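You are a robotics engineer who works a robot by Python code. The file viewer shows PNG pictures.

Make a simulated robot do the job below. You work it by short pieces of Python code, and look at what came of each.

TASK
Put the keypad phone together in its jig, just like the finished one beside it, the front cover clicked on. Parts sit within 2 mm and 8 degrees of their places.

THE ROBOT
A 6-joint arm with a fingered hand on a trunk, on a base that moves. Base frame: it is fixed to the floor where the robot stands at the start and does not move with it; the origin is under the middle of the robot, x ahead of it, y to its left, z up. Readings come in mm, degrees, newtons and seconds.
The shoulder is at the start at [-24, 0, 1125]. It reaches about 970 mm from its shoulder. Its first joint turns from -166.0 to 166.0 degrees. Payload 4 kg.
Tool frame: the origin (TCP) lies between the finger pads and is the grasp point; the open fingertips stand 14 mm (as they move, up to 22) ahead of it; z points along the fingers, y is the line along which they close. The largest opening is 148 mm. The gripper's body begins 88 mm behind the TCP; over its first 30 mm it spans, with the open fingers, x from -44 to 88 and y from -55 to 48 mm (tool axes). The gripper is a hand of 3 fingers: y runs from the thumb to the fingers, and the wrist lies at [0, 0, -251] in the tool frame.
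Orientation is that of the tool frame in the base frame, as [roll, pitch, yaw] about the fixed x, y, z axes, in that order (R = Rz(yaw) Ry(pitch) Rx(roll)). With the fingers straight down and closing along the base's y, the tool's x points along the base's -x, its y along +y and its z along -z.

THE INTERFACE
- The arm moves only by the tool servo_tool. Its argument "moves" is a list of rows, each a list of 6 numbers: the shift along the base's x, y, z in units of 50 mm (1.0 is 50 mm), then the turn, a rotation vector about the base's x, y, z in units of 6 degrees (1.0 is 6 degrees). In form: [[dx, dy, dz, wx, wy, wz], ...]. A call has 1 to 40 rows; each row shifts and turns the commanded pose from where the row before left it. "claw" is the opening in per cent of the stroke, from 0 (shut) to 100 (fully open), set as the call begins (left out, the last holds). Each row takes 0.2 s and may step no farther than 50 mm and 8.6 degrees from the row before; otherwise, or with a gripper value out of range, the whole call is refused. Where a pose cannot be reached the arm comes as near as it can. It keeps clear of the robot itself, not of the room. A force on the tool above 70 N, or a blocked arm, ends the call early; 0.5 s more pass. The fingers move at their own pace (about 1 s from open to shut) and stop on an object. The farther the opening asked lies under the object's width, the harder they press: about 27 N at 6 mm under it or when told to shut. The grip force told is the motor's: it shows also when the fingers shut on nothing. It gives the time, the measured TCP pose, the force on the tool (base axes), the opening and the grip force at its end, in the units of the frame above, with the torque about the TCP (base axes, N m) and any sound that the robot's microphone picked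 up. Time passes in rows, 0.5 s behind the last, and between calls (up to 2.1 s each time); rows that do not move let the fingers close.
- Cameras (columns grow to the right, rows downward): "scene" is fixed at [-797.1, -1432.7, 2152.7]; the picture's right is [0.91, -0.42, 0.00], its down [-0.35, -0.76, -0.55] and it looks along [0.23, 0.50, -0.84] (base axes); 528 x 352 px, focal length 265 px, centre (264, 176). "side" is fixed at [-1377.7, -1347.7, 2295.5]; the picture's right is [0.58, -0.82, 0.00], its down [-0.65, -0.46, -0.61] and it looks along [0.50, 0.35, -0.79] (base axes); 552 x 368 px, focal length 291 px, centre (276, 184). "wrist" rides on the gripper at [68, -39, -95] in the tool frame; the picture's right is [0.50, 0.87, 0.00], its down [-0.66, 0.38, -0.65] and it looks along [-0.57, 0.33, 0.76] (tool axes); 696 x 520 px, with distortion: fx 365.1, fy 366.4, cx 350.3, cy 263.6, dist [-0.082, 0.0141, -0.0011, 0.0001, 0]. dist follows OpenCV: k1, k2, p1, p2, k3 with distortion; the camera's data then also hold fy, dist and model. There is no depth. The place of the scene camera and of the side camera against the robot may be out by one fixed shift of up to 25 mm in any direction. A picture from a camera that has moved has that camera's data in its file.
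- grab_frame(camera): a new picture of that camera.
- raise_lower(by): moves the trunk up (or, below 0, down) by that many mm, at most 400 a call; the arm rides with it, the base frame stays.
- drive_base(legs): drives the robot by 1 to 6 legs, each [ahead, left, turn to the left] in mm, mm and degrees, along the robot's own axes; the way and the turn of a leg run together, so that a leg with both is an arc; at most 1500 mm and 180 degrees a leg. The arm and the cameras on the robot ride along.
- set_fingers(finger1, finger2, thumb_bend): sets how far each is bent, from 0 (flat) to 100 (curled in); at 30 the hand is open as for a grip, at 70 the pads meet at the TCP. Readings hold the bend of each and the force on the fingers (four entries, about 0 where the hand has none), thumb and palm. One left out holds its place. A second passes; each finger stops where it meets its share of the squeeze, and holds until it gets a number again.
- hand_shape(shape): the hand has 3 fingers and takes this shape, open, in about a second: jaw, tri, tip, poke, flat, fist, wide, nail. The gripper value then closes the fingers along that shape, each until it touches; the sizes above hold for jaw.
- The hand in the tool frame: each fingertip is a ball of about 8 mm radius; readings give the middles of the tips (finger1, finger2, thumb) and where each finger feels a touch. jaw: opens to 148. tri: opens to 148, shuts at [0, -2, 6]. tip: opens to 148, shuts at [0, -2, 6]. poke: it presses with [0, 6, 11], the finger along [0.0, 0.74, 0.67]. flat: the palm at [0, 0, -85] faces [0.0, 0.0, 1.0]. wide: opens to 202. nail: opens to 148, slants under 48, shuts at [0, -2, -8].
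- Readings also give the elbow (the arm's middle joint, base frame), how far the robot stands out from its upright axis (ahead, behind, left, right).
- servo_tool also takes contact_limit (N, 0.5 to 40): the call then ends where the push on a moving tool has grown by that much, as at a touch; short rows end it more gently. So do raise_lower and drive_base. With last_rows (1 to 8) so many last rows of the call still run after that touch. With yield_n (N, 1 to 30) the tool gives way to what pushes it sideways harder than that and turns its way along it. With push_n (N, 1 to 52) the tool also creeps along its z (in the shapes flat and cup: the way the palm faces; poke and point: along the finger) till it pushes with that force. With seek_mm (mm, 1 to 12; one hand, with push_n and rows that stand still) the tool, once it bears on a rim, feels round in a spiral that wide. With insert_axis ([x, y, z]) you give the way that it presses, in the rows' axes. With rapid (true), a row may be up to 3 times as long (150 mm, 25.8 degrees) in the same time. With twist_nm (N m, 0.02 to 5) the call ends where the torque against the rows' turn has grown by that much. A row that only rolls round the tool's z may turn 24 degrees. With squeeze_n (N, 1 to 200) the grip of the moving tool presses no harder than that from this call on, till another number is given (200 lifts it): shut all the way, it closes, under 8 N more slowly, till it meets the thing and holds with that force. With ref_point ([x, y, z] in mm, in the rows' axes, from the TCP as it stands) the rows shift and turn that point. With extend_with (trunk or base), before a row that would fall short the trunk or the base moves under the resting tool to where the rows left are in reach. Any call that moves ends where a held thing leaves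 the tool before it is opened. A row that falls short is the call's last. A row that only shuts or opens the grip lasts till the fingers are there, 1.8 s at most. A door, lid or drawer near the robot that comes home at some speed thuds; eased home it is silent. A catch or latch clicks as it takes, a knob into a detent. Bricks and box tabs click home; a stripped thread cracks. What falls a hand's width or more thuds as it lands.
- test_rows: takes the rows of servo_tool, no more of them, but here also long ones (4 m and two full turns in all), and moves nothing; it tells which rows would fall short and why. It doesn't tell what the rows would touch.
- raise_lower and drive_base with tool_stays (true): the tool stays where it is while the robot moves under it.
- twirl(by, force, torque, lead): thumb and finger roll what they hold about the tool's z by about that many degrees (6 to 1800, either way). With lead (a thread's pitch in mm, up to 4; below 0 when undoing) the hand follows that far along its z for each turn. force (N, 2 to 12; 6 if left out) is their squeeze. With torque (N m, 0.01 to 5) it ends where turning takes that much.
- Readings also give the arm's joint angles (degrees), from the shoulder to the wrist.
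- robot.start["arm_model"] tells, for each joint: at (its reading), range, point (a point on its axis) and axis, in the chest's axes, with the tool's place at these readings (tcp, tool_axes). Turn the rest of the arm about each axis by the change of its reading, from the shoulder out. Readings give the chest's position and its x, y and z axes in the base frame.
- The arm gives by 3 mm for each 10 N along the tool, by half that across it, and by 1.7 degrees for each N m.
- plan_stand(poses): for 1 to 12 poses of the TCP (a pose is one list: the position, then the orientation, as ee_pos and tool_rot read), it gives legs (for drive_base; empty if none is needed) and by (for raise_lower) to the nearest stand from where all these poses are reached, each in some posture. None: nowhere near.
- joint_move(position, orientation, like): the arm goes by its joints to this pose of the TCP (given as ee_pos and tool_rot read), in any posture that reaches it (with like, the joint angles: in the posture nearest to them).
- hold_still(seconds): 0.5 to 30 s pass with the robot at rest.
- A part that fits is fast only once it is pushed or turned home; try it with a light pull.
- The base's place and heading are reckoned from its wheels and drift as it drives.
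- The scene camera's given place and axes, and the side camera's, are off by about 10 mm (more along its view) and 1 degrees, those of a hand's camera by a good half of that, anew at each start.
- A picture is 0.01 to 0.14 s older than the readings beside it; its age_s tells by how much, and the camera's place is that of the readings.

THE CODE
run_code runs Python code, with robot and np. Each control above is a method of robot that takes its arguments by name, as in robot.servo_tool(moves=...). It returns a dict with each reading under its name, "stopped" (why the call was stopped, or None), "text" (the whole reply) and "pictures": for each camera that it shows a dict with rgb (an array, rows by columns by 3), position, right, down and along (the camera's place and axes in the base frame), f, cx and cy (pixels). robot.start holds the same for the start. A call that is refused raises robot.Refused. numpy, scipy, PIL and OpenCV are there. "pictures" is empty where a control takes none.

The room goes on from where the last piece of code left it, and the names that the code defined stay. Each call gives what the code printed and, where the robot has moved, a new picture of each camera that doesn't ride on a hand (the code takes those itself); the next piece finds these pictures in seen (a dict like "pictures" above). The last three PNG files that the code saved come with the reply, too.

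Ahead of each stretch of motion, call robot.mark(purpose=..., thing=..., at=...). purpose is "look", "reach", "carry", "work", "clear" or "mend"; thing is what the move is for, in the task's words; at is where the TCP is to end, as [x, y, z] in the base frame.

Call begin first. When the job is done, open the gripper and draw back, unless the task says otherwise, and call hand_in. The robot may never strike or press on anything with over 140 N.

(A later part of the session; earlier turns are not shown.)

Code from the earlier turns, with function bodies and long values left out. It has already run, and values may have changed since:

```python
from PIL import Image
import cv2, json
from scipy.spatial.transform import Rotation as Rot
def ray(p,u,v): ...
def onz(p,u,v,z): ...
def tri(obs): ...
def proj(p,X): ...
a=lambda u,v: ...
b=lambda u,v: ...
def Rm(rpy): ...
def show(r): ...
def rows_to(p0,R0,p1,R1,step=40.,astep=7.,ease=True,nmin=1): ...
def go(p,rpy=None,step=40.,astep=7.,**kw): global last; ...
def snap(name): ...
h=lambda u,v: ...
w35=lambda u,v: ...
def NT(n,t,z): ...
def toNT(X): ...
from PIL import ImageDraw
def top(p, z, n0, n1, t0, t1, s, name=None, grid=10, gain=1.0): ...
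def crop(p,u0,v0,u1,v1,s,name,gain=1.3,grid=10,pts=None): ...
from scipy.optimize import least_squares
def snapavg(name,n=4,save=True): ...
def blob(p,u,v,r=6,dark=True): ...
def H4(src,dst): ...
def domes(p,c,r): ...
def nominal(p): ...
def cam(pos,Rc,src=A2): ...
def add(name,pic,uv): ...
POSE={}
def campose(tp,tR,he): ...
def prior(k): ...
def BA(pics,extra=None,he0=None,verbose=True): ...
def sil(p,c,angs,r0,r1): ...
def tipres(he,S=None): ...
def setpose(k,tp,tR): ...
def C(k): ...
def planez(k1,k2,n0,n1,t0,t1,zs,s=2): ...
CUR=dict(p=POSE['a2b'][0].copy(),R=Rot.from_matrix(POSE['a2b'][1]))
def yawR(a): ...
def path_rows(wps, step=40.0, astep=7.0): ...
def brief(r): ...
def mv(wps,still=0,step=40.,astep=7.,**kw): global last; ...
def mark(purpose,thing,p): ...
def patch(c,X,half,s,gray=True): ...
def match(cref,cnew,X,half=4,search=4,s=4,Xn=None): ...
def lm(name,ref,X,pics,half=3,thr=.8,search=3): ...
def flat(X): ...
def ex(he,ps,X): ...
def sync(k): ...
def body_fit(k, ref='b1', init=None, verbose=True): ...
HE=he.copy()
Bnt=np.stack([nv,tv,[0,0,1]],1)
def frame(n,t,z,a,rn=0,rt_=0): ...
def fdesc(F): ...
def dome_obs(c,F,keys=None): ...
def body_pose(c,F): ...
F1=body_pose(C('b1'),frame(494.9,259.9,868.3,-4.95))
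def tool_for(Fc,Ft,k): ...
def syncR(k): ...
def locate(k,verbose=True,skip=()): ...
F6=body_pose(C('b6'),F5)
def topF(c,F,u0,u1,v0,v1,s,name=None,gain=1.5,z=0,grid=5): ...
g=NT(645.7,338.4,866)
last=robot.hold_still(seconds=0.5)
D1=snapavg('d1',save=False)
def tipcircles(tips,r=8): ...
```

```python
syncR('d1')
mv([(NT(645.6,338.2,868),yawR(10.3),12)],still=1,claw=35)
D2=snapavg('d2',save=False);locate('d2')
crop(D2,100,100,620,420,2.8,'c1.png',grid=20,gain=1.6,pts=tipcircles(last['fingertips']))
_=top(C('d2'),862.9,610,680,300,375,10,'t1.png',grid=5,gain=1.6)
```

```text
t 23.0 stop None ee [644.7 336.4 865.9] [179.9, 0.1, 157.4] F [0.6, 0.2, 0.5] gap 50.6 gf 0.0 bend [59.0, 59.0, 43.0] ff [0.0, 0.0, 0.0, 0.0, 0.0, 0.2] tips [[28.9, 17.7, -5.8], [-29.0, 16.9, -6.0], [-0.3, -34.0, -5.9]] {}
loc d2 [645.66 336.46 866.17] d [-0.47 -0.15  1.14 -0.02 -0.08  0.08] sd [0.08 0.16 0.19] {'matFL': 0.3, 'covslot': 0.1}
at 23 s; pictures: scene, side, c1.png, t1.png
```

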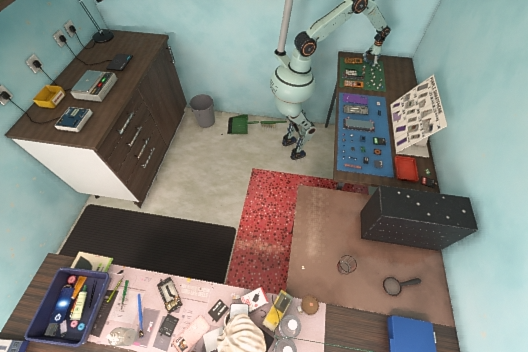

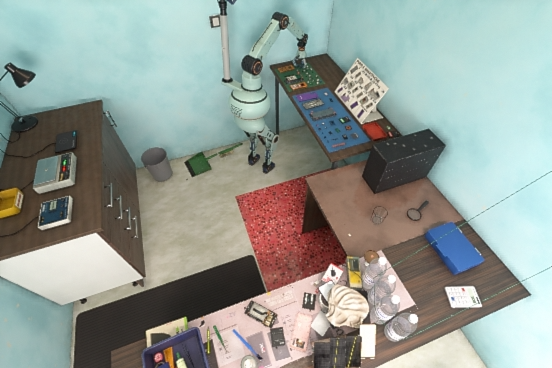

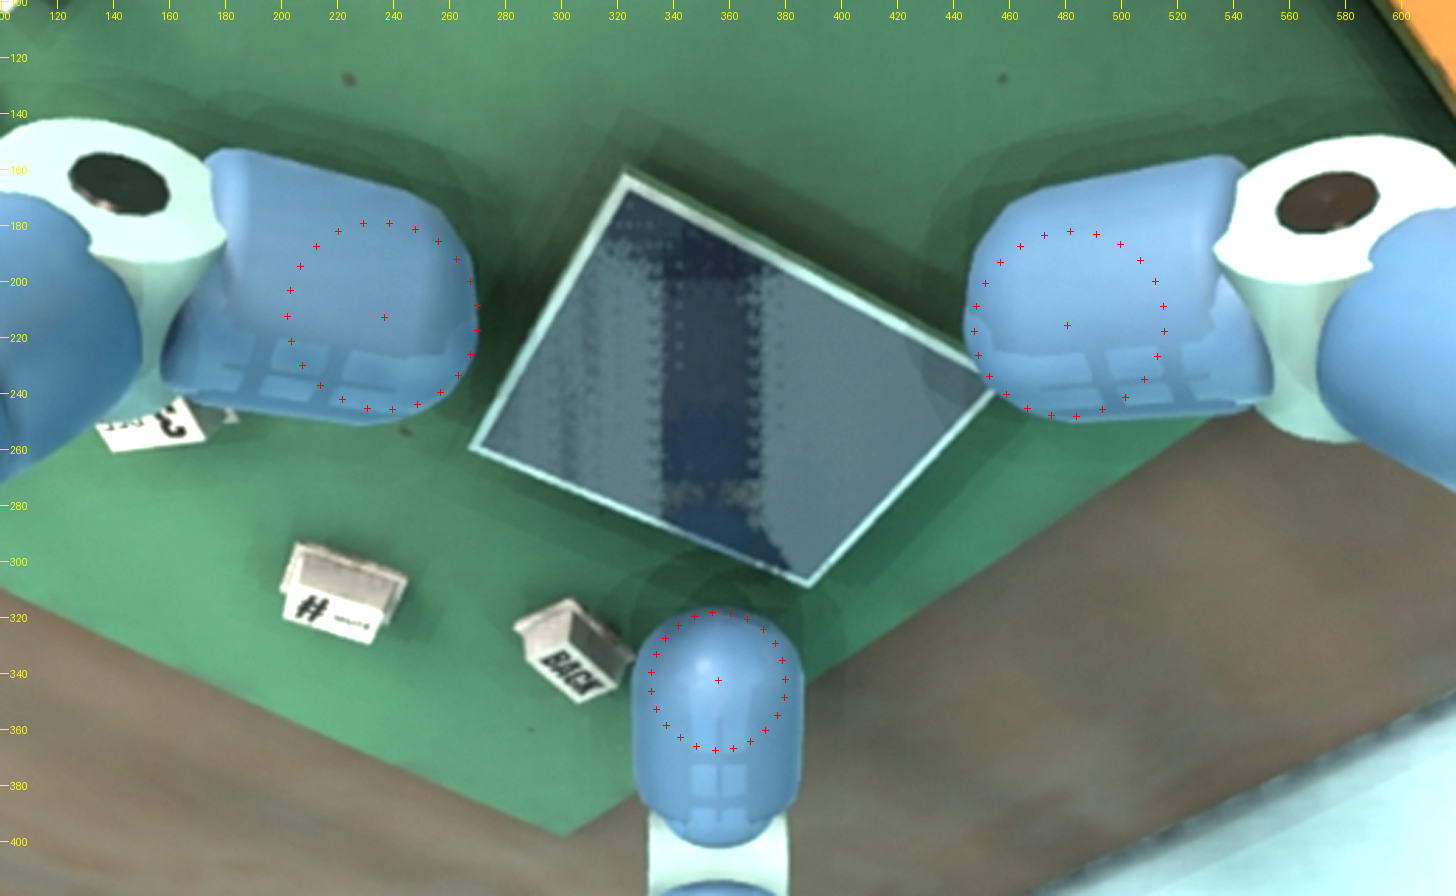

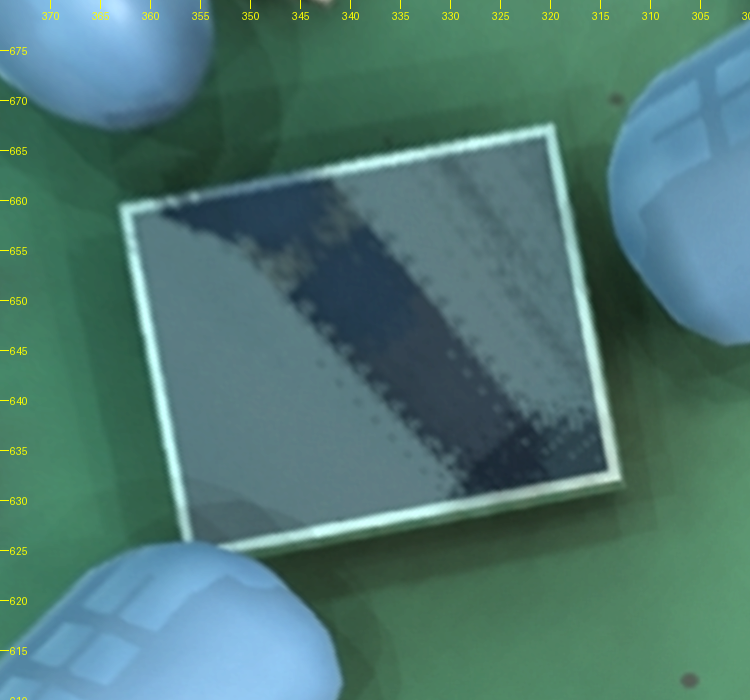

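```python
syncR('d2')
mv([(NT(645.6,338.2,862),yawR(10.3),3),(NT(645.6,338.2,852),yawR(10.3),1.5)],contact_limit=2)
D3=snapavg('d3',save=False);locate('d3')
crop(D3,100,100,620,420,2.8,'c1.png',grid=20,gain=1.6,pts=tipcircles(last['fingertips']))
```

```text
t 25.6 stop stopped in row 10: the force on the tool changed by as much as was asked; the commanded pose now lies on the row's line, as far along as the tool got ee [645.3 339.2 854.3] [179.9, -0.4, 156.9] F [0.2, 0.2, 0.4] gap 51.6 gf 0.2 bend [59.0, 59.0, 48.0] ff [0.1, 0.2, 0.0, 0.0, 0.0, 0.1] tips [[28.9, 17.7, -5.8], [-29.0, 16.9, -6.0], [-0.3, -34.0, -5.9]] {'stopped in row 10': "the force on the tool changed by as much as was asked; the commanded pose now lies on the row's line, as far along as the tool got"}
loc d3 [646.17 339.74 855.45] d [ 0.51  0.43  0.57 -0.   -0.01 -0.  ] sd [0.09 0.06 0.24] {'matFL': 0.0, 'sp5': 0.0}
at 26 s; pictures: scene, side, c1.png
```

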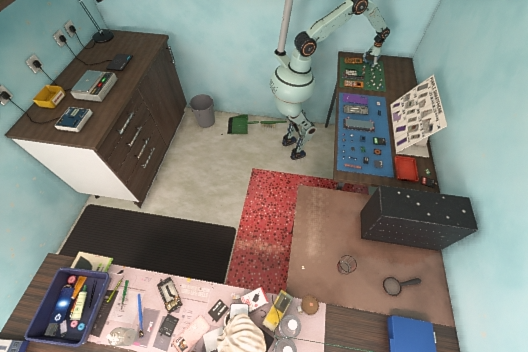

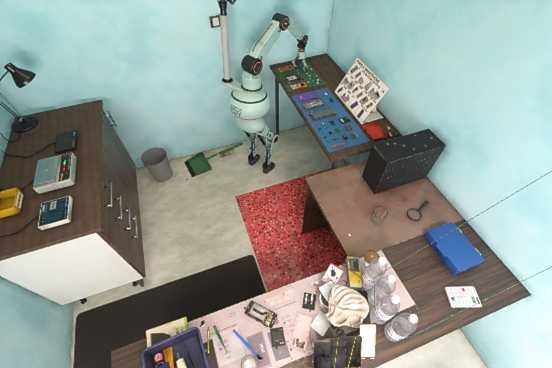

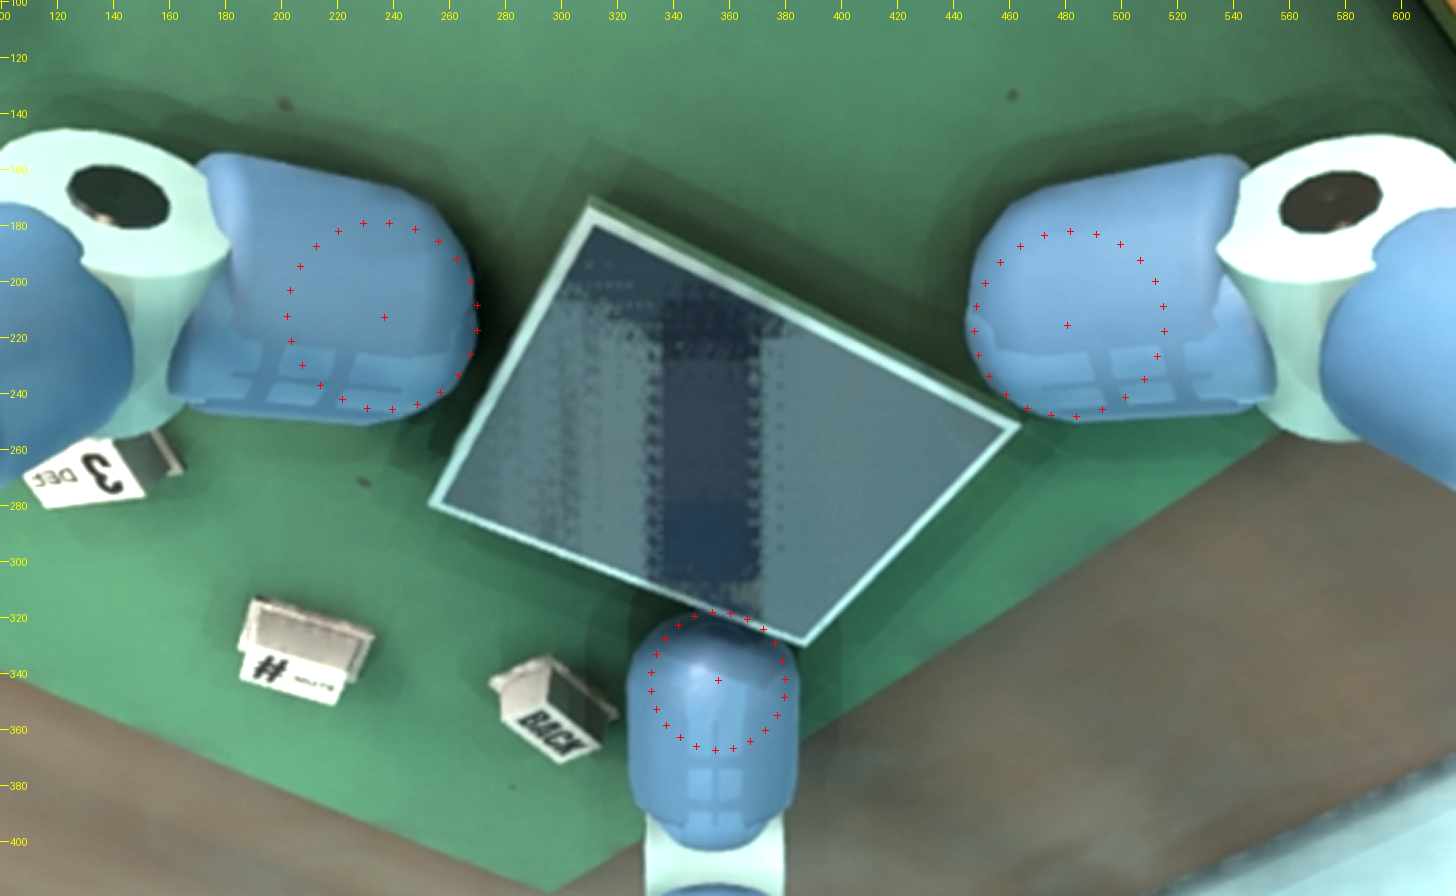

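```python
syncR('d3')
mv([(NT(645.65,338.2,858.4),yawR(10.3),3)],still=1)
mv([],still=8,claw=0,squeeze_n=3)
D4=snapavg('d4',save=False);locate('d4')
crop(D4,100,100,620,420,2.8,'c1.png',grid=20,gain=1.6,pts=tipcircles(last['fingertips']))
_=top(C('d4'),862.9,610,680,300,375,10,'t1.png',grid=5,gain=1.6)
```

```text
t 26.3 stop None ee [646.9 336.8 858.2] [-179.5, 0.1, 157.4] F [0.4, -0.4, 0.6] gap 51.6 gf 0.0 bend [59.0, 59.0, 48.0] ff [0.0, 0.0, 0.1, 0.0, 0.1, 0.1] tips [[28.9, 17.7, -5.8], [-29.0, 16.9, -6.0], [-0.3, -34.0, -5.9]] {}
t 27.9 stop stopped in row 3: the held thing left the tool; the commanded pose is now the measured one ee [646.8 337.  858.5] [-179.5, 0.1, 157.4] F [-0.5, 0.8, 0.6] gap 43.1 gf 2.8 bend [64.0, 65.0, 51.0] ff [1.7, 2.1, 0.0, 0.0, 0.1, 0.1] tips [[22.9, 12.5, -8.0], [-23.0, 12.0, -7.6], [0.0, -30.7, -8.4]] {'mean force': [0.24, 0.2, 0.57], 'touch': [[17.8, 11.9, -3.9], [-17.7, 13.2, -3.1], None], 'stopped in row 3': 'the held thing left the tool; the commanded pose is now the measured one'}
loc d4 [647.42 338.22 858.09] d [ 0.04  0.73  0.08  0.   -0.    0.01] sd [0.72 0.2  0.4 ] {'matFL': 0.0}
at 28 s; pictures: scene, side, c1.png, t1.png
```

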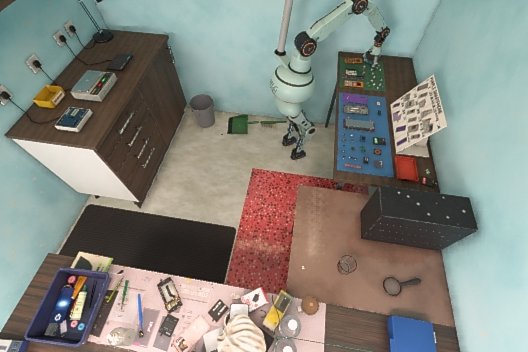

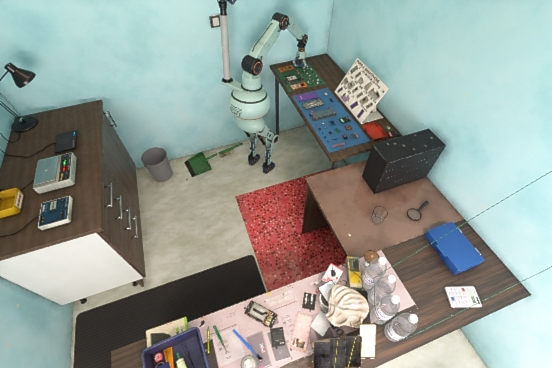

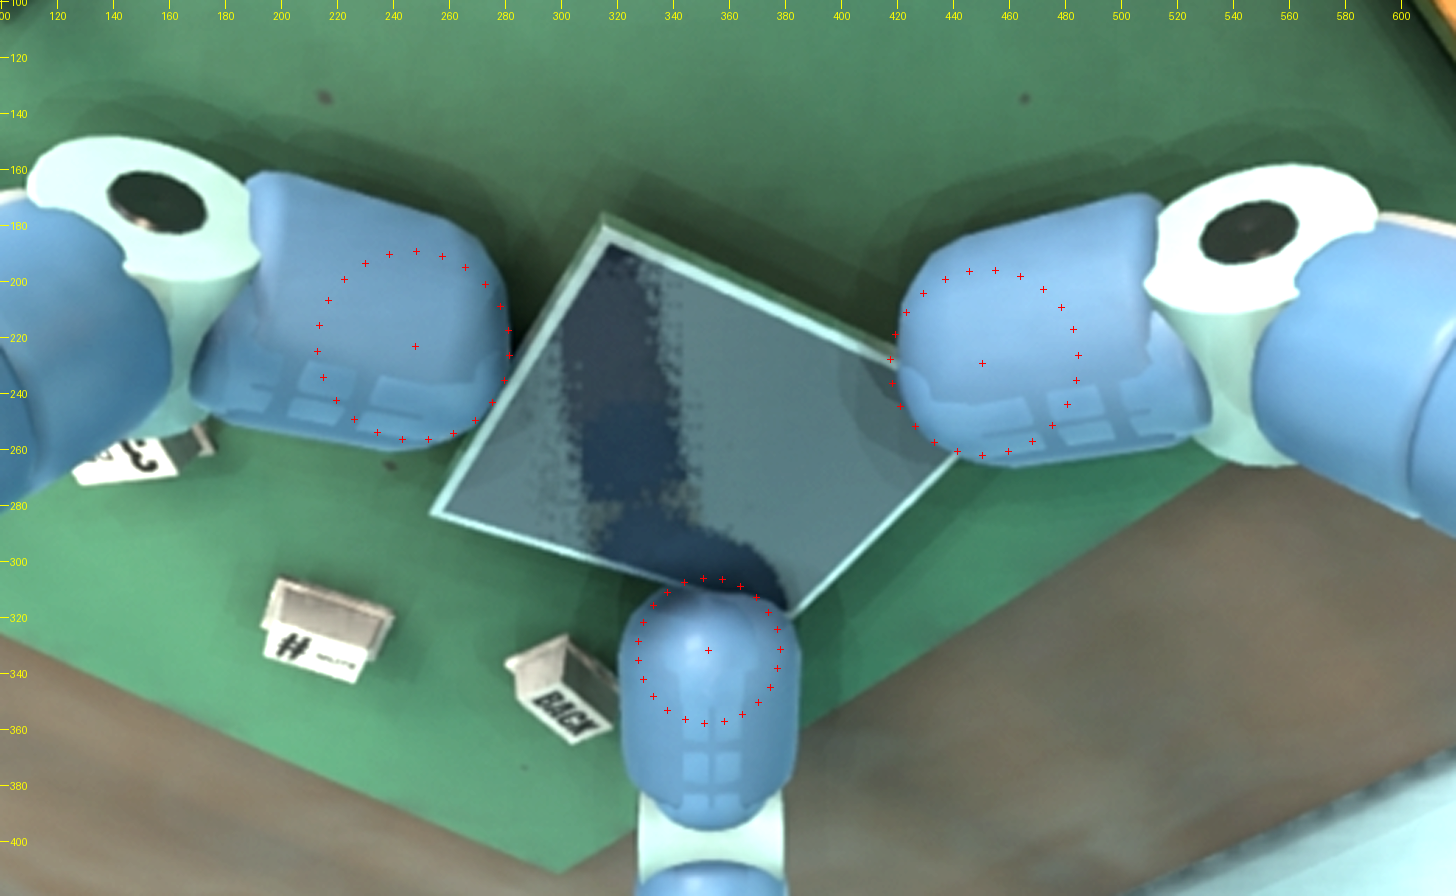

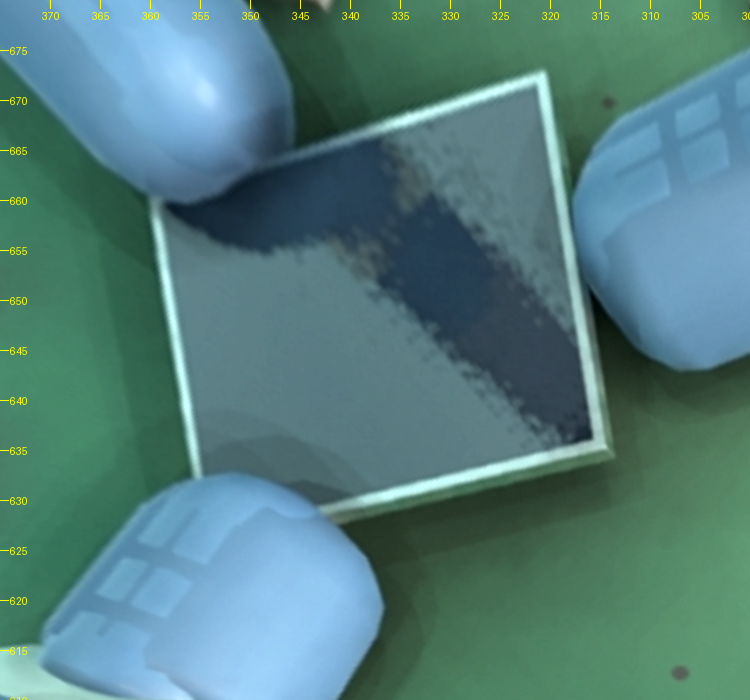

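```python
def edge_fit(c,F,segs,free=(0,1,2,3,4,5),rng=1.5,nper=14,pol=None,mask=None,it=3,verbose=True):
    # segs: list of (a,b,outward) in the part's frame; finds the step from bright (inside) to darker (outside)
    g=cv2.GaussianBlur(c['rgb'].astype(np.float32).mean(2),(0,0),.5)
    for itn in range(it):
        obs=[]
        for a_,b_,o_ in segs:
            for s_ in np.linspace(.06,.94,nper):
                x=np.array(a_)*(1-s_)+np.array(b_)*s_
                ds=np.linspace(-rng,rng,61);P=F[0]+(x+ds[:,None]*np.array(o_))@F[1].T
                uv=proj(c,P).astype(np.float32)
                if uv.min()<2 or uv[:,0].max()>693 or uv[:,1].max()>517: continue
                if mask is not None and cv2.remap(mask.astype(np.float32),uv[None,:,0],uv[None,:,1],cv2.INTER_LINEAR).max()>0: continue
                pr=cv2.remap(g,uv[None,:,0],uv[None,:,1],cv2.INTER_CUBIC)[0]
                d=(pr[:-4]-pr[4:])*(1 if pol is None else pol);i=d.argmax()
                if 0<i<len(d)-1 and d[i]>4:
                    w=np.clip(d-.6*d[i],0,None)*(np.abs(np.arange(len(d))-i)<10);ii=(w*np.arange(len(d))).sum()/w.sum()+2
                    obs.append((a_,b_,np.array([np.interp(ii,np.arange(61),uv[:,0]),np.interp(ii,np.arange(61),uv[:,1])])))
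        rays=np.array([ray(c,*o[2])[1] for o in obs]);A=np.array([o[0] for o in obs],float);B=np.array([o[1] for o in obs],float)
        def mk(y):
            x=np.zeros(6);x[list(free)]=y
            return F[0]+Bnt@x[:3],Rot.from_rotvec(Bnt@x[3:],degrees=True).as_matrix()@F[1]
        def f(y):
            G=mk(y);n_=np.cross(G[0]+A@G[1].T-c['position'],G[0]+B@G[1].T-c['position']);n_/=np.linalg.norm(n_,axis=1)[:,None]
            return (n_*rays).sum(1)*365
        s=least_squares(f,np.zeros(len(free)),loss='cauchy',f_scale=.4);F=mk(s.x);rng=max(.6,rng*.6)
    if verbose: print('edges',len(obs),'med',np.median(np.abs(s.fun)).round(2),fdesc(F))
    return F
def rect(hu,hv,z=0):
    return [((hu,-hv,z),(hu,hv,z),(1,0,0)),((-hu,-hv,z),(-hu,hv,z),(-1,0,0)),((-hu,hv,z),(hu,hv,z),(0,1,0)),((-hu,-hv,z),(hu,-hv,z),(0,-1,0))]
def fmask(p,dil=2):
    im=cv2.GaussianBlur(p['rgb'].astype(np.float32),(0,0),.8);r,g,b=im[...,0],im[...,1],im[...,2]
    m=((b>1.12*g)&(b>1.45*r)).astype(np.uint8)
    m=cv2.morphologyEx(m,cv2.MORPH_OPEN,np.ones((5,5),np.uint8))
    return cv2.dilate(m,np.ones((2*dil+1,2*dil+1),np.uint8))
for k in ('d1','d2','d3'):
    for hu,hv in ((18,22),):
        FD=edge_fit(C(k),frame(645.65,338.2,862.9,10.3),rect(hu,hv),rng=1.5)
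        edge_fit(C(k),FD,rect(hu-1,hv-1),pol=-1,rng=.8)
cs=np.array([[18,22,0],[18,-22,0],[-18,-22,0]]);uv=np.array([[382.5,320.5],[252.5,284],[314.5,179]])
mk=lambda x:frame(*x)
s=least_squares(lambda x:(proj(C('d4'),mk(x)[0]+cs@mk(x)[1].T)-uv).ravel(),[647,338,862.9,10.3,-5,0]);print(s.x)
FD4=edge_fit(C('d4'),mk(s.x),rect(18,22),rng=1.)
```

```text
edges 56 med 0.11 [645.34, 337.96, 863.42, 10.63, 0.02, -0.1]
edges 56 med 0.12 [645.6, 338.17, 862.88, 10.61, -0.01, -0.09]
edges 54 med 0.11 [645.44, 337.66, 863.43, 10.72, 0.11, -0.15]
edges 55 med 0.08 [645.55, 337.83, 863.24, 10.72, -0.19, 0.0]
edges 56 med 0.12 [645.43, 338.04, 863.47, 10.64, 0.27, -0.11]
edges 56 med 0.11 [645.44, 338.11, 863.5, 10.56, -0.12, 0.05]
[647.7 337.6 863.5   9.6  -8.5  -2.9]
edges 44 med 0.1 [647.5, 337.59, 864.06, 9.08, -8.22, -1.68]
at 28 s; pictures: none, as the robot has not moved
```

```python
mv([],still=4,claw=0,squeeze_n=3)
D5=snapavg('d5',save=False);POSE['d5']=POSE['d4']
crop(D5,100,100,620,420,2.8,'c1.png',grid=20,gain=1.6,pts=tipcircles(last['fingertips']))
FD5=edge_fit(C('d5'),FD4,rect(18,22),rng=1.5)
```

```text
t 28.7 stop None ee [646.8 337.  858.6] [-179.5, 0.1, 157.4] F [0.7, 0.3, 0.9] gap 43.1 gf 3.0 bend [64.0, 65.0, 51.0] ff [1.8, 2.2, 0.0, 0.0, 0.1, 0.1] tips [[22.9, 12.5, -8.0], [-23.0, 12.0, -7.6], [0.0, -30.7, -8.4]] {'mean force': [-0.16, 0.26, 0.51], 'touch': [[18.4, 12.0, -3.9], [-18.3, 13.6, -4.2], None]}
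edges 43 med 0.1 [647.48, 337.56, 864.05, 9.11, -8.23, -1.75]
at 29 s; pictures: scene, side, c1.png
```

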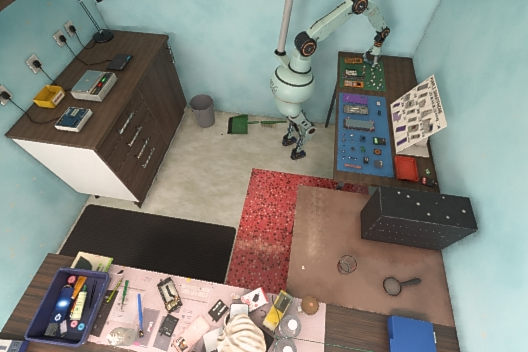

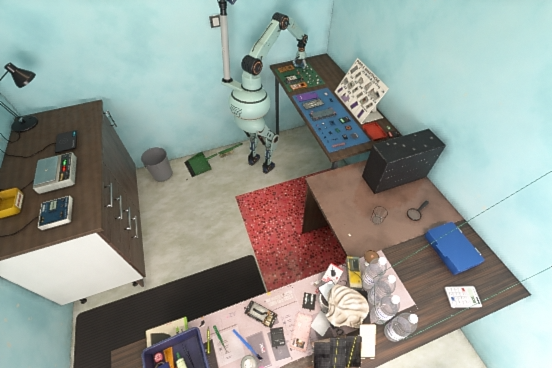

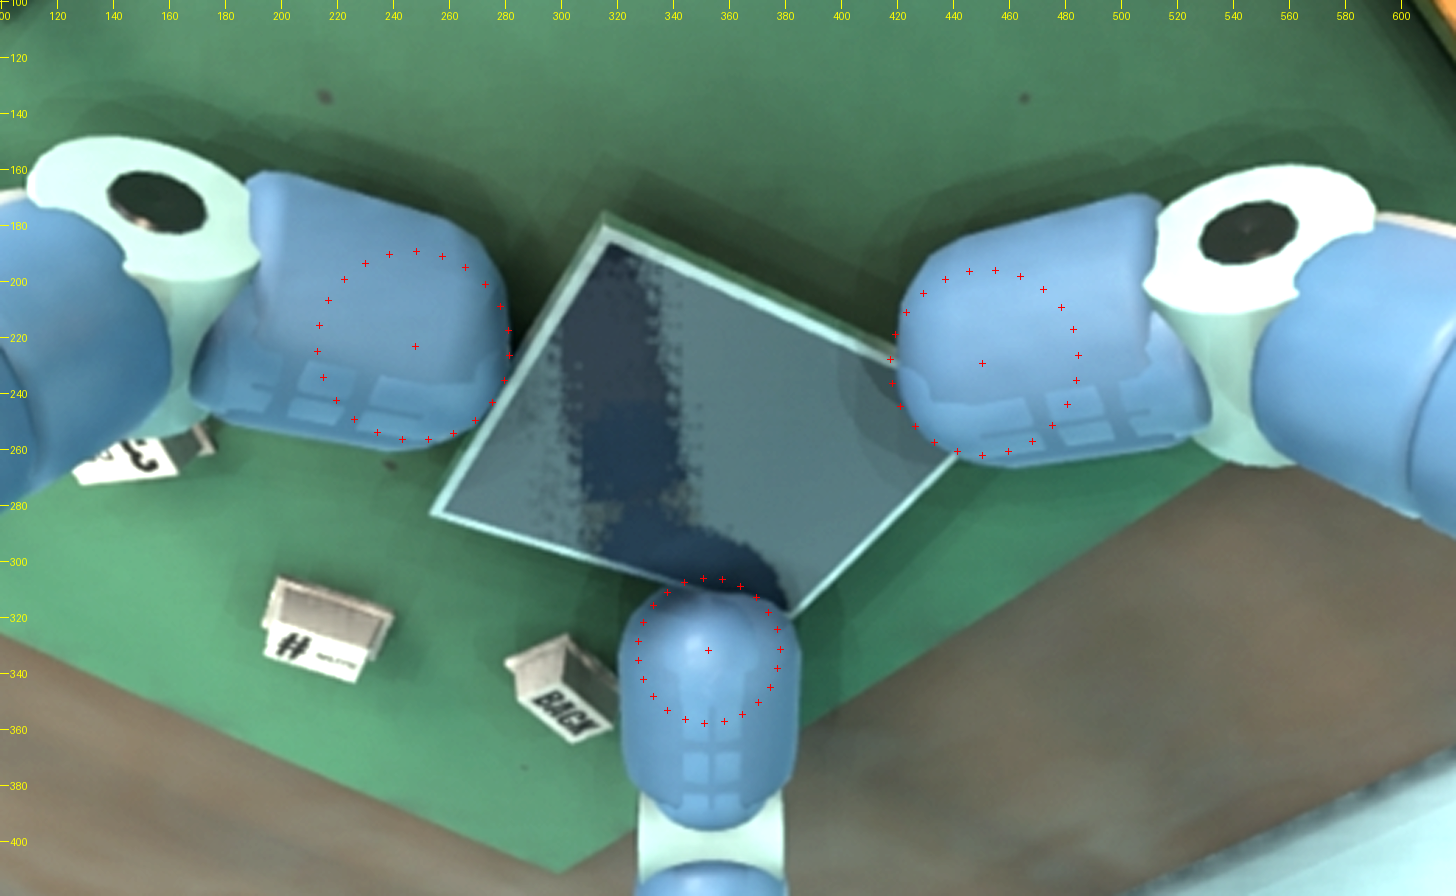

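```python
def inhand(F,k):
    tp,tR=POSE[k];return tR.T@(F[0]-tp),tR.T@F[1]
def fromhand(H,k):
    tp,tR=POSE[k];return tp+tR@H[0],tR@H[1]
def hdesc(H): return np.r_[H[0],Rot.from_matrix(np.diag([-1,1,-1])@H[1]).as_euler('zxy',degrees=True)].round(2).tolist()
HD=inhand(FD5,'d5');print(hdesc(HD))
syncR('d4')
mark('carry','display',NT(545,164,880))
mv([(CUR['p']+[0,0,5],CUR['R'],2.5)],still=1)
D6=snapavg('d6',save=False);locate('d6')
FD6=edge_fit(C('d6'),fromhand(HD,'d6'),rect(18,22),rng=1.5);print(hdesc(inhand(FD6,'d6')))
crop(D6,100,100,620,420,2.8,'c1.png',grid=20,gain=1.6,pts=tipcircles(last['fingertips']))
```

```text
[0.03, -0.68, -5.95, -1.4, -8.13, -0.04]
t 29.7 stop stopped in row 3: the held thing left the tool; the commanded pose is now the measured one ee [646.3 337.3 861.8] [-179.5, 0.1, 157.4] F [0.0, -0.5, 0.0] gap 38.4 gf 3.1 bend [65.0, 66.0, 51.0] ff [4.2, 2.8, 0.0, 0.1, 0.0, 0.0] tips [[23.2, 11.7, -8.9], [-22.3, 12.5, -8.7], [0.1, -29.8, -9.4]] {'touch': [[18.0, 12.7, -0.8], [-17.2, 11.6, -3.9], None], 'stopped in row 3': 'the held thing left the tool; the commanded pose is now the measured one'}
loc d6 [646.78 337.92 861.45] d [-0.1   0.98 -0.2   0.    0.    0.02] sd [0.72 0.21 0.41] {'matFL': 0.1}
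edges 14 med 0.06 [652.19, 340.34, 857.8, 13.05, 6.86, 4.94]
[-5.75, 1.43, 3.66, 2.63, 7.96, 3.81]
at 30 s; pictures: scene, side, c1.png
```

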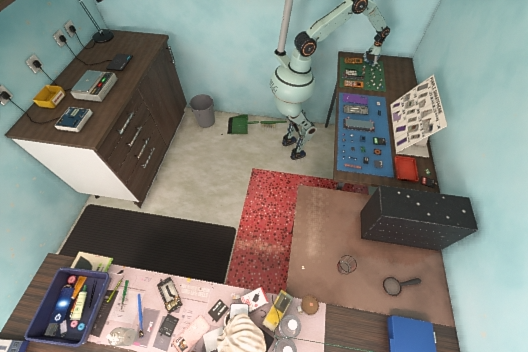

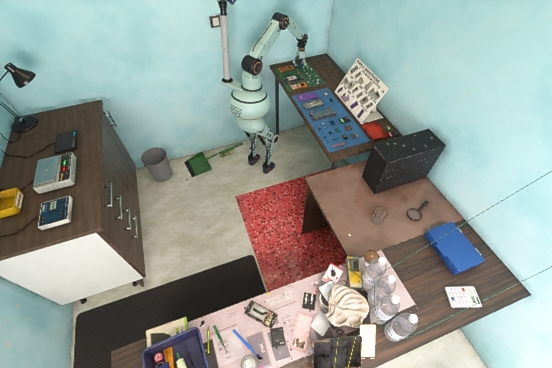

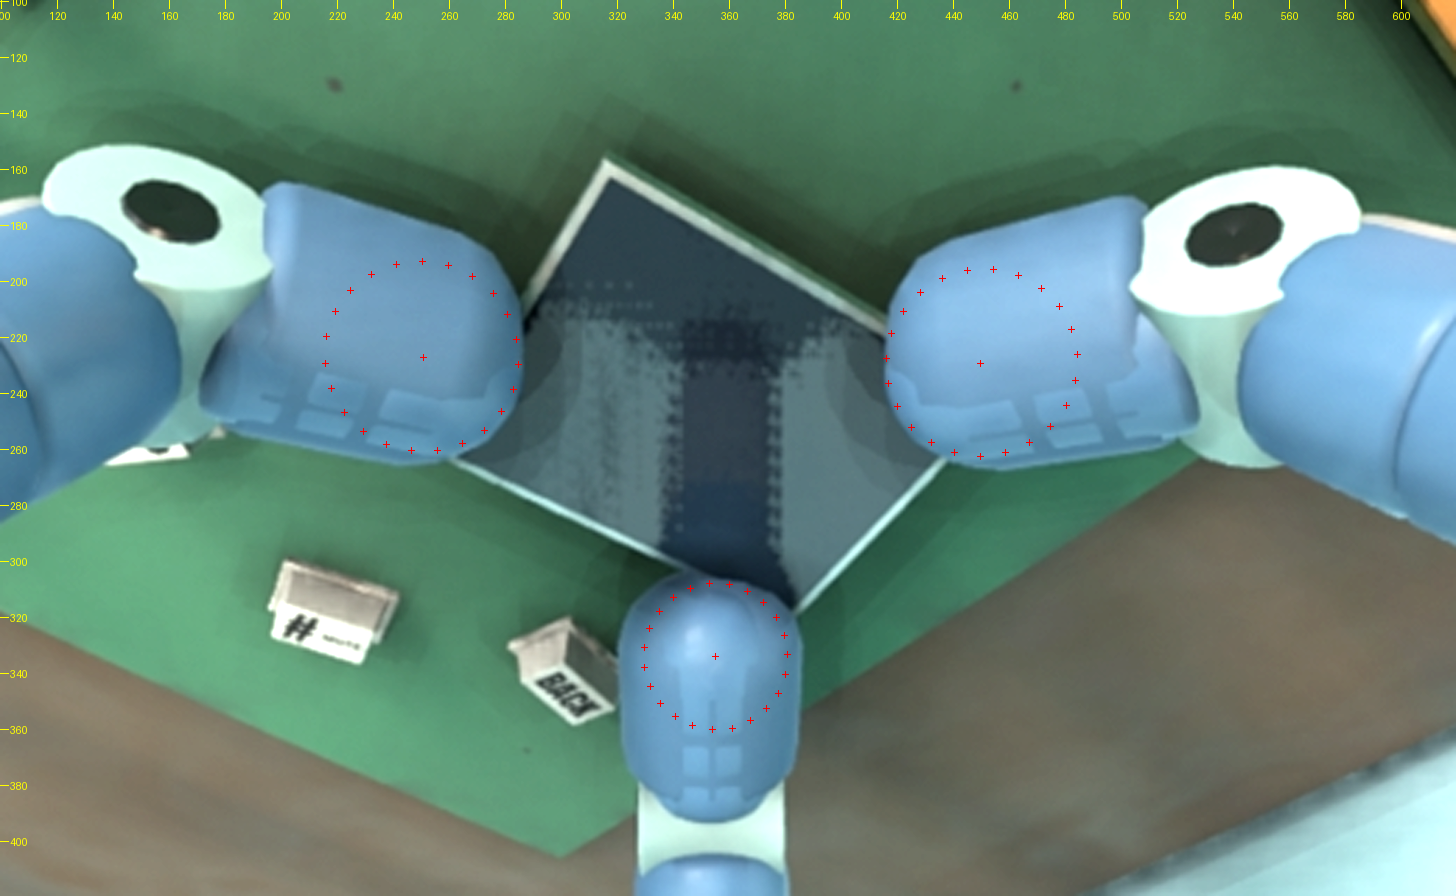

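```python
m=fmask(D6)
FD6=edge_fit(C('d6'),frame(646.5,338,863.5,10,0,0),rect(18,22),rng=2.5,nper=30,it=4);print(hdesc(inhand(FD6,'d6')))
def outline(c,F,segs,n=12): return [tuple(q) for a_,b_,o_ in segs for q in proj(c,F[0]+np.linspace(a_,b_,n)@F[1].T)]
crop(D6,220,140,480,360,5,'c1.png',grid=20,gain=1.6,pts=outline(C('d6'),FD6,rect(18,22)))
print(robot.hold_still(seconds=0.5)['text'])
```

```text
edges 74 med 0.1 [645.74, 335.86, 864.2, 8.94, 2.76, -2.06]
[1.38, -1.85, -2.74, -1.46, 2.66, -2.34]
t: 30.4
ee_pos: [725.6, -69.1, 862.1]
tool_rot: [-179.5, 0.1, 157.4]
contact_force: [-1.0, -0.4, -0.3]
mean force: [0.06, -0.08, 0.61]
moment: [0.0, 0.0, -0.04]
finger_gap: 36.4
gripper_force: 3.2
shape: nail
bend: [65.0, 66.0, 51.0]
finger forces: [7.4, 4.9, 0.0, 0.1, 1.6, 0.0]
fingertips: [[23.6, 11.8, -7.9], [-21.7, 12.2, -7.7], [0.2, -28.9, -8.2]]
touch: [[19.4, 14.4, -0.7], [-17.3, 12.2, -1.7], [-3.8, -24.2, -1.5]]
joint angles: [6.3, 43.6, 0.0, 84.1, 0.6, 44.8, -74.5]
elbow: [457.3, -31.9, 1331.3]
trunk travel left (down, up): [-275.0, 42.0]
robot x, y, heading: [174.0, -0.8, -0.5]
stands out: [634.0, 278.0, 360.0, 260.0]
chest position: [113.6, 0.2, 1129.3]
chest axes: [[0.9912, -0.0062, -0.1322], [0.0063, 1.0, 0.0], [0.1322, -0.0008, 0.9912]]
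at 30 s; pictures: scene, side, c1.png
```

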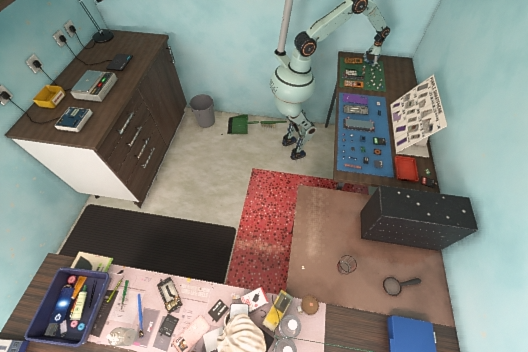

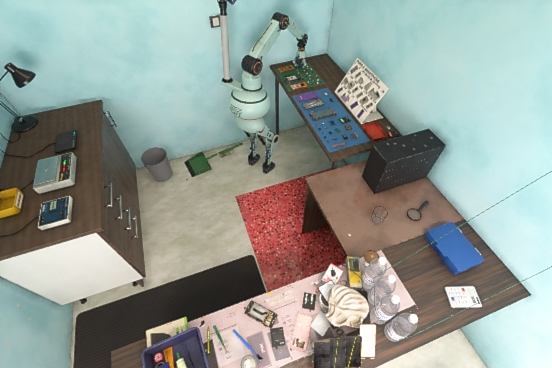

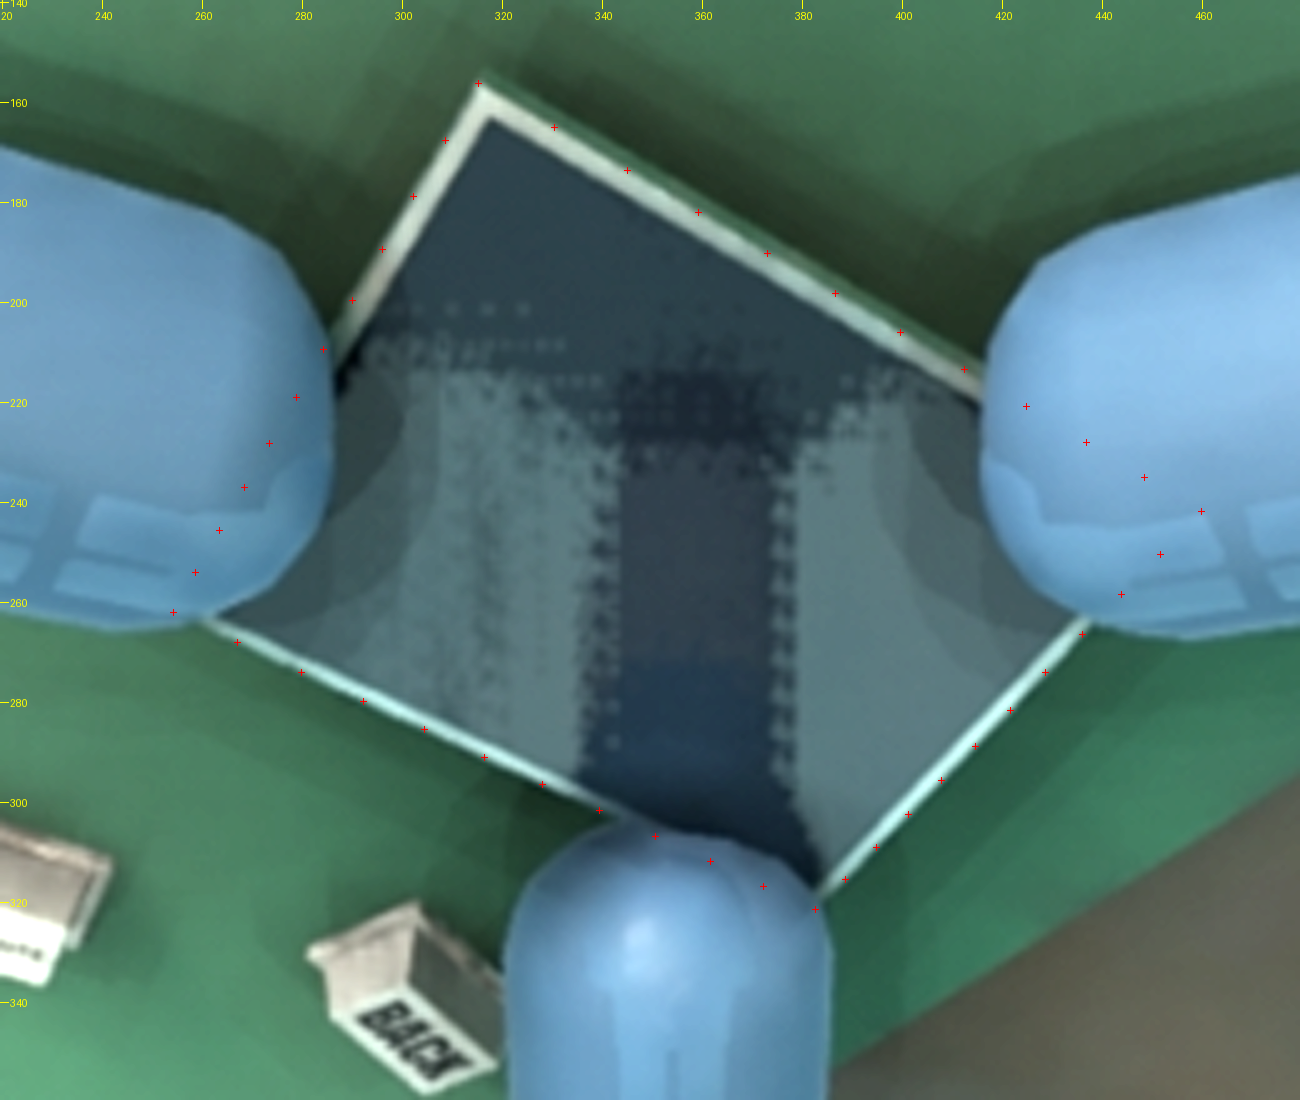

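```python
HD=inhand(FD6,'d6')
syncR('d6')
mv([(CUR['p']+[0,0,8],CUR['R'],4)],still=0)
D7=snapavg('d7',save=False);locate('d7')
FD7=edge_fit(C('d7'),fromhand(HD,'d7'),rect(18,22),rng=2,nper=30,it=4);print(hdesc(inhand(FD7,'d7')))
crop(D7,220,140,480,360,5,'c1.png',grid=20,gain=1.6,pts=outline(C('d7'),FD7,rect(18,22)))
```

```text
t 31.1 stop None ee [645.9 336.7 869.7] [-179.5, 0.1, 157.4] F [0.1, -0.1, -0.7] gap 36.1 gf 2.9 bend [65.0, 66.0, 51.0] ff [6.9, 5.4, 0.0, 0.1, 1.5, 0.1] tips [[23.6, 11.8, -7.9], [-21.7, 12.2, -7.7], [0.2, -28.9, -8.2]] {'touch': [[19.0, 14.1, 0.4], [-16.6, 12.0, -2.5], [-4.7, -24.1, -1.3]]}
loc d7 [646.05 337.34 869.49] d [-0.21  0.47 -0.1  -0.   -0.01  0.03] sd [0.07 0.14 0.18] {'matFL': 0.1, 'covslot': 0.0}
edges 72 med 0.11 [645.34, 335.46, 871.5, 10.11, 3.03, -2.88]
[1.03, -1.73, -2.01, -0.42, 2.91, -3.2]
at 31 s; pictures: scene, side, c1.png
```

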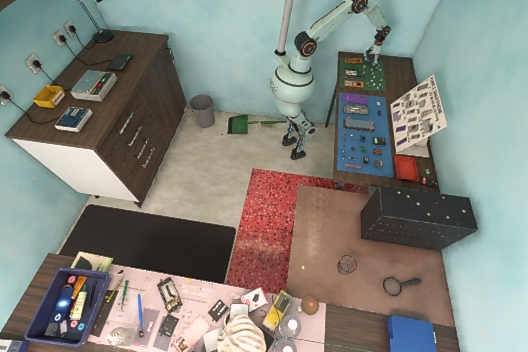

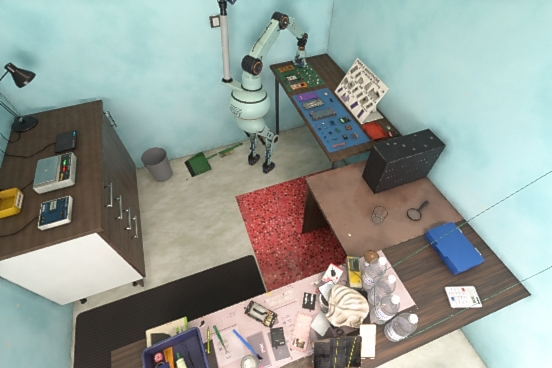

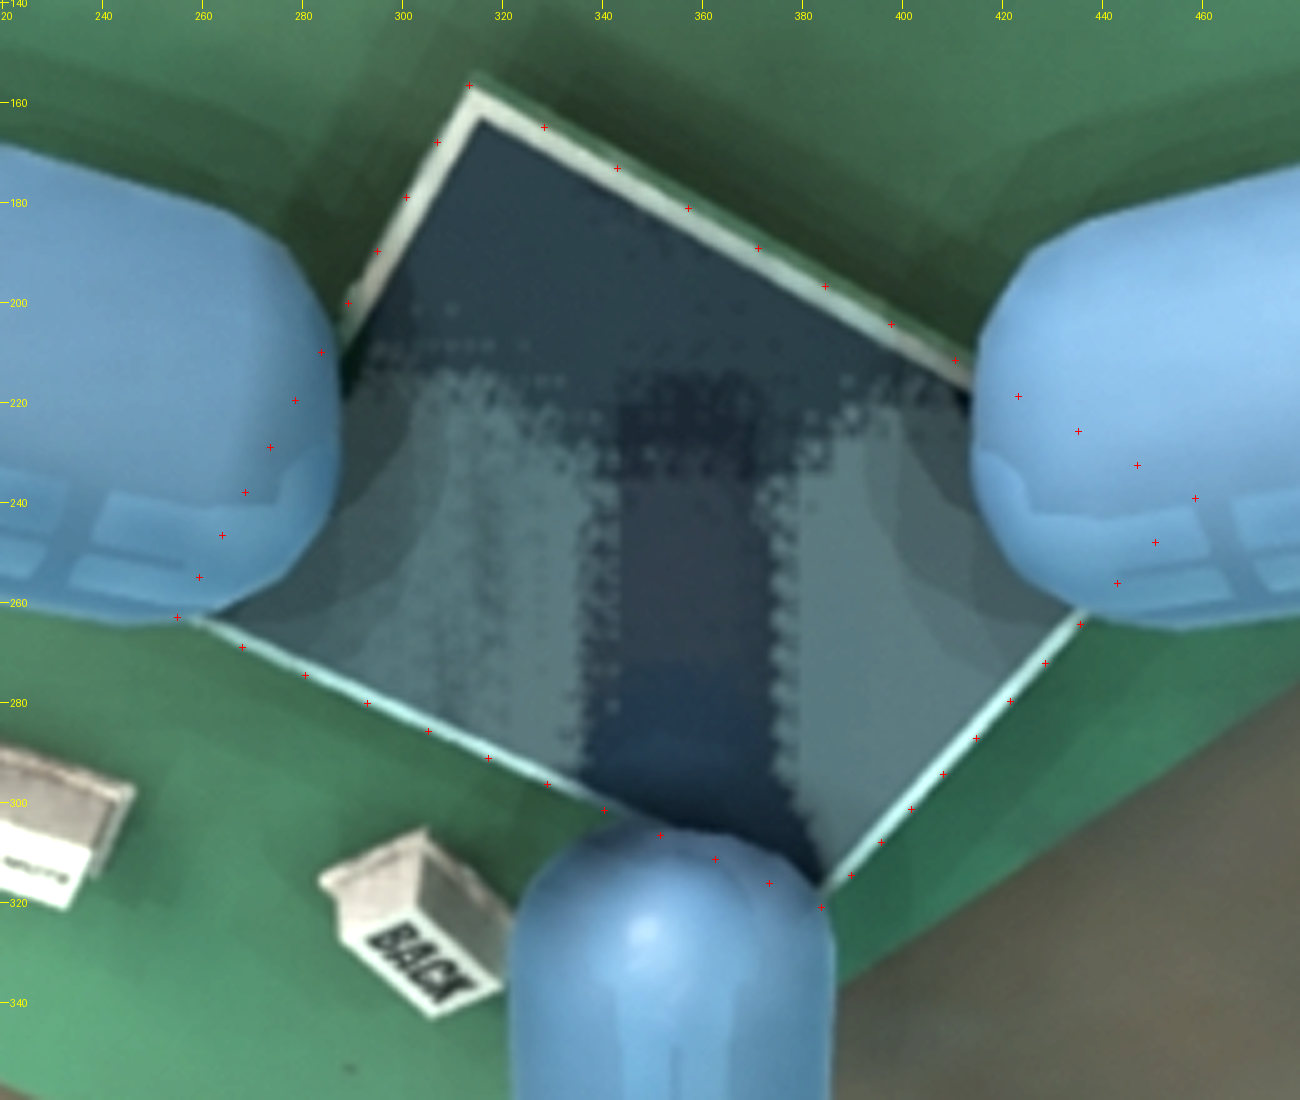

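```python
FB=frame(508.8,164.32,880.6,-0.95)
def onbody(u,v,z,a=0): return FB[0]+FB[1]@np.array([u,v,z],float),FB[1]@Rot.from_euler('z',a,degrees=True).as_matrix()
def tobody(F): return np.r_[FB[1].T@(F[0]-FB[0]),Rot.from_matrix(FB[1].T@F[1]).as_euler('zxy',degrees=True)].round(2).tolist()
def toolfor(H,Ft):
    R=Ft[1]@H[1].T;return Ft[0]-R@H[0],Rot.from_matrix(R)
HD=inhand(FD7,'d7');syncR('d7')
p1,R1=toolfor(HD,onbody(35.9,0,8.5))
mark('carry','display',p1+[0,0,-6])
p0=CUR['p']
mid=lambda s,z:np.r_[(p0+(p1-p0)*s)[:2],z]
Rs=lambda s,R0=CUR['R']:Rot.from_rotvec((R1*R0.inv()).as_rotvec()*s)*R0
mv([(mid(.06,892),Rs(.06),25),(mid(.25,905),Rs(.3),40),(mid(.9,902),Rs(1),40),(p1,R1,12)],still=1)
E1=snapavg('e1');locate('e1');body_pose(C('e1'),FB)
FE=edge_fit(C('e1'),fromhand(HD,'e1'),rect(18,22),rng=1,nper=30,it=3);print(hdesc(inhand(FE,'e1')),tobody(FE))
```

```text
t 32.9 stop stopped in row 7: the held thing left the tool; the commanded pose is now the measured one ee [603.1 261.  902.9] [-178.6, -1.7, 151.6] F [0.5, -0.7, 1.2] gap 31.1 gf 2.8 bend [69.0, 70.0, 53.0] ff [0.0, 0.0, 0.0, 0.1, 0.1, 0.0] tips [[17.8, 9.3, -8.6], [-17.2, 9.8, -9.6], [-0.1, -26.4, -8.9]] {'stopped in row 7': 'the held thing left the tool; the commanded pose is now the measured one'}
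loc e1 [603.16 260.91 902.02] d [-0.77 -0.14 -0.1   0.    0.01 -0.01] sd [0.26 0.52 0.62] {'sp6': 0.0}
Traceback (most recent call last):
  File "code34", line 14, in <module>
    E1=snapavg('e1');locate('e1');body_pose(C('e1'),FB)
                                  ~~~~~~~~~^^^^^^^^^^^^
  File "code20", line 26, in body_pose
    s=least_squares(lambda x:(proj(c,mk(x)[0]+x_@mk(x)[1].T)-uv).ravel(),np.zeros(6),loss='soft_l1',f_scale=.4)
  File "code20", line 26, in <lambda>
    s=least_squares(lambda x:(proj(c,mk(x)[0]+x_@mk(x)[1].T)-uv).ravel(),np.zeros(6),loss='soft_l1',f_scale=.4)
                                              ~~^~~~~~~~~~~
ValueError: matmul: Input operand 1 has a mismatch in its core dimension 0, with gufunc signature (n?,k),(k,m?)->(n?,m?) (size 3 is different from 0)
at 34 s; pictures: scene, side, e1.png
```

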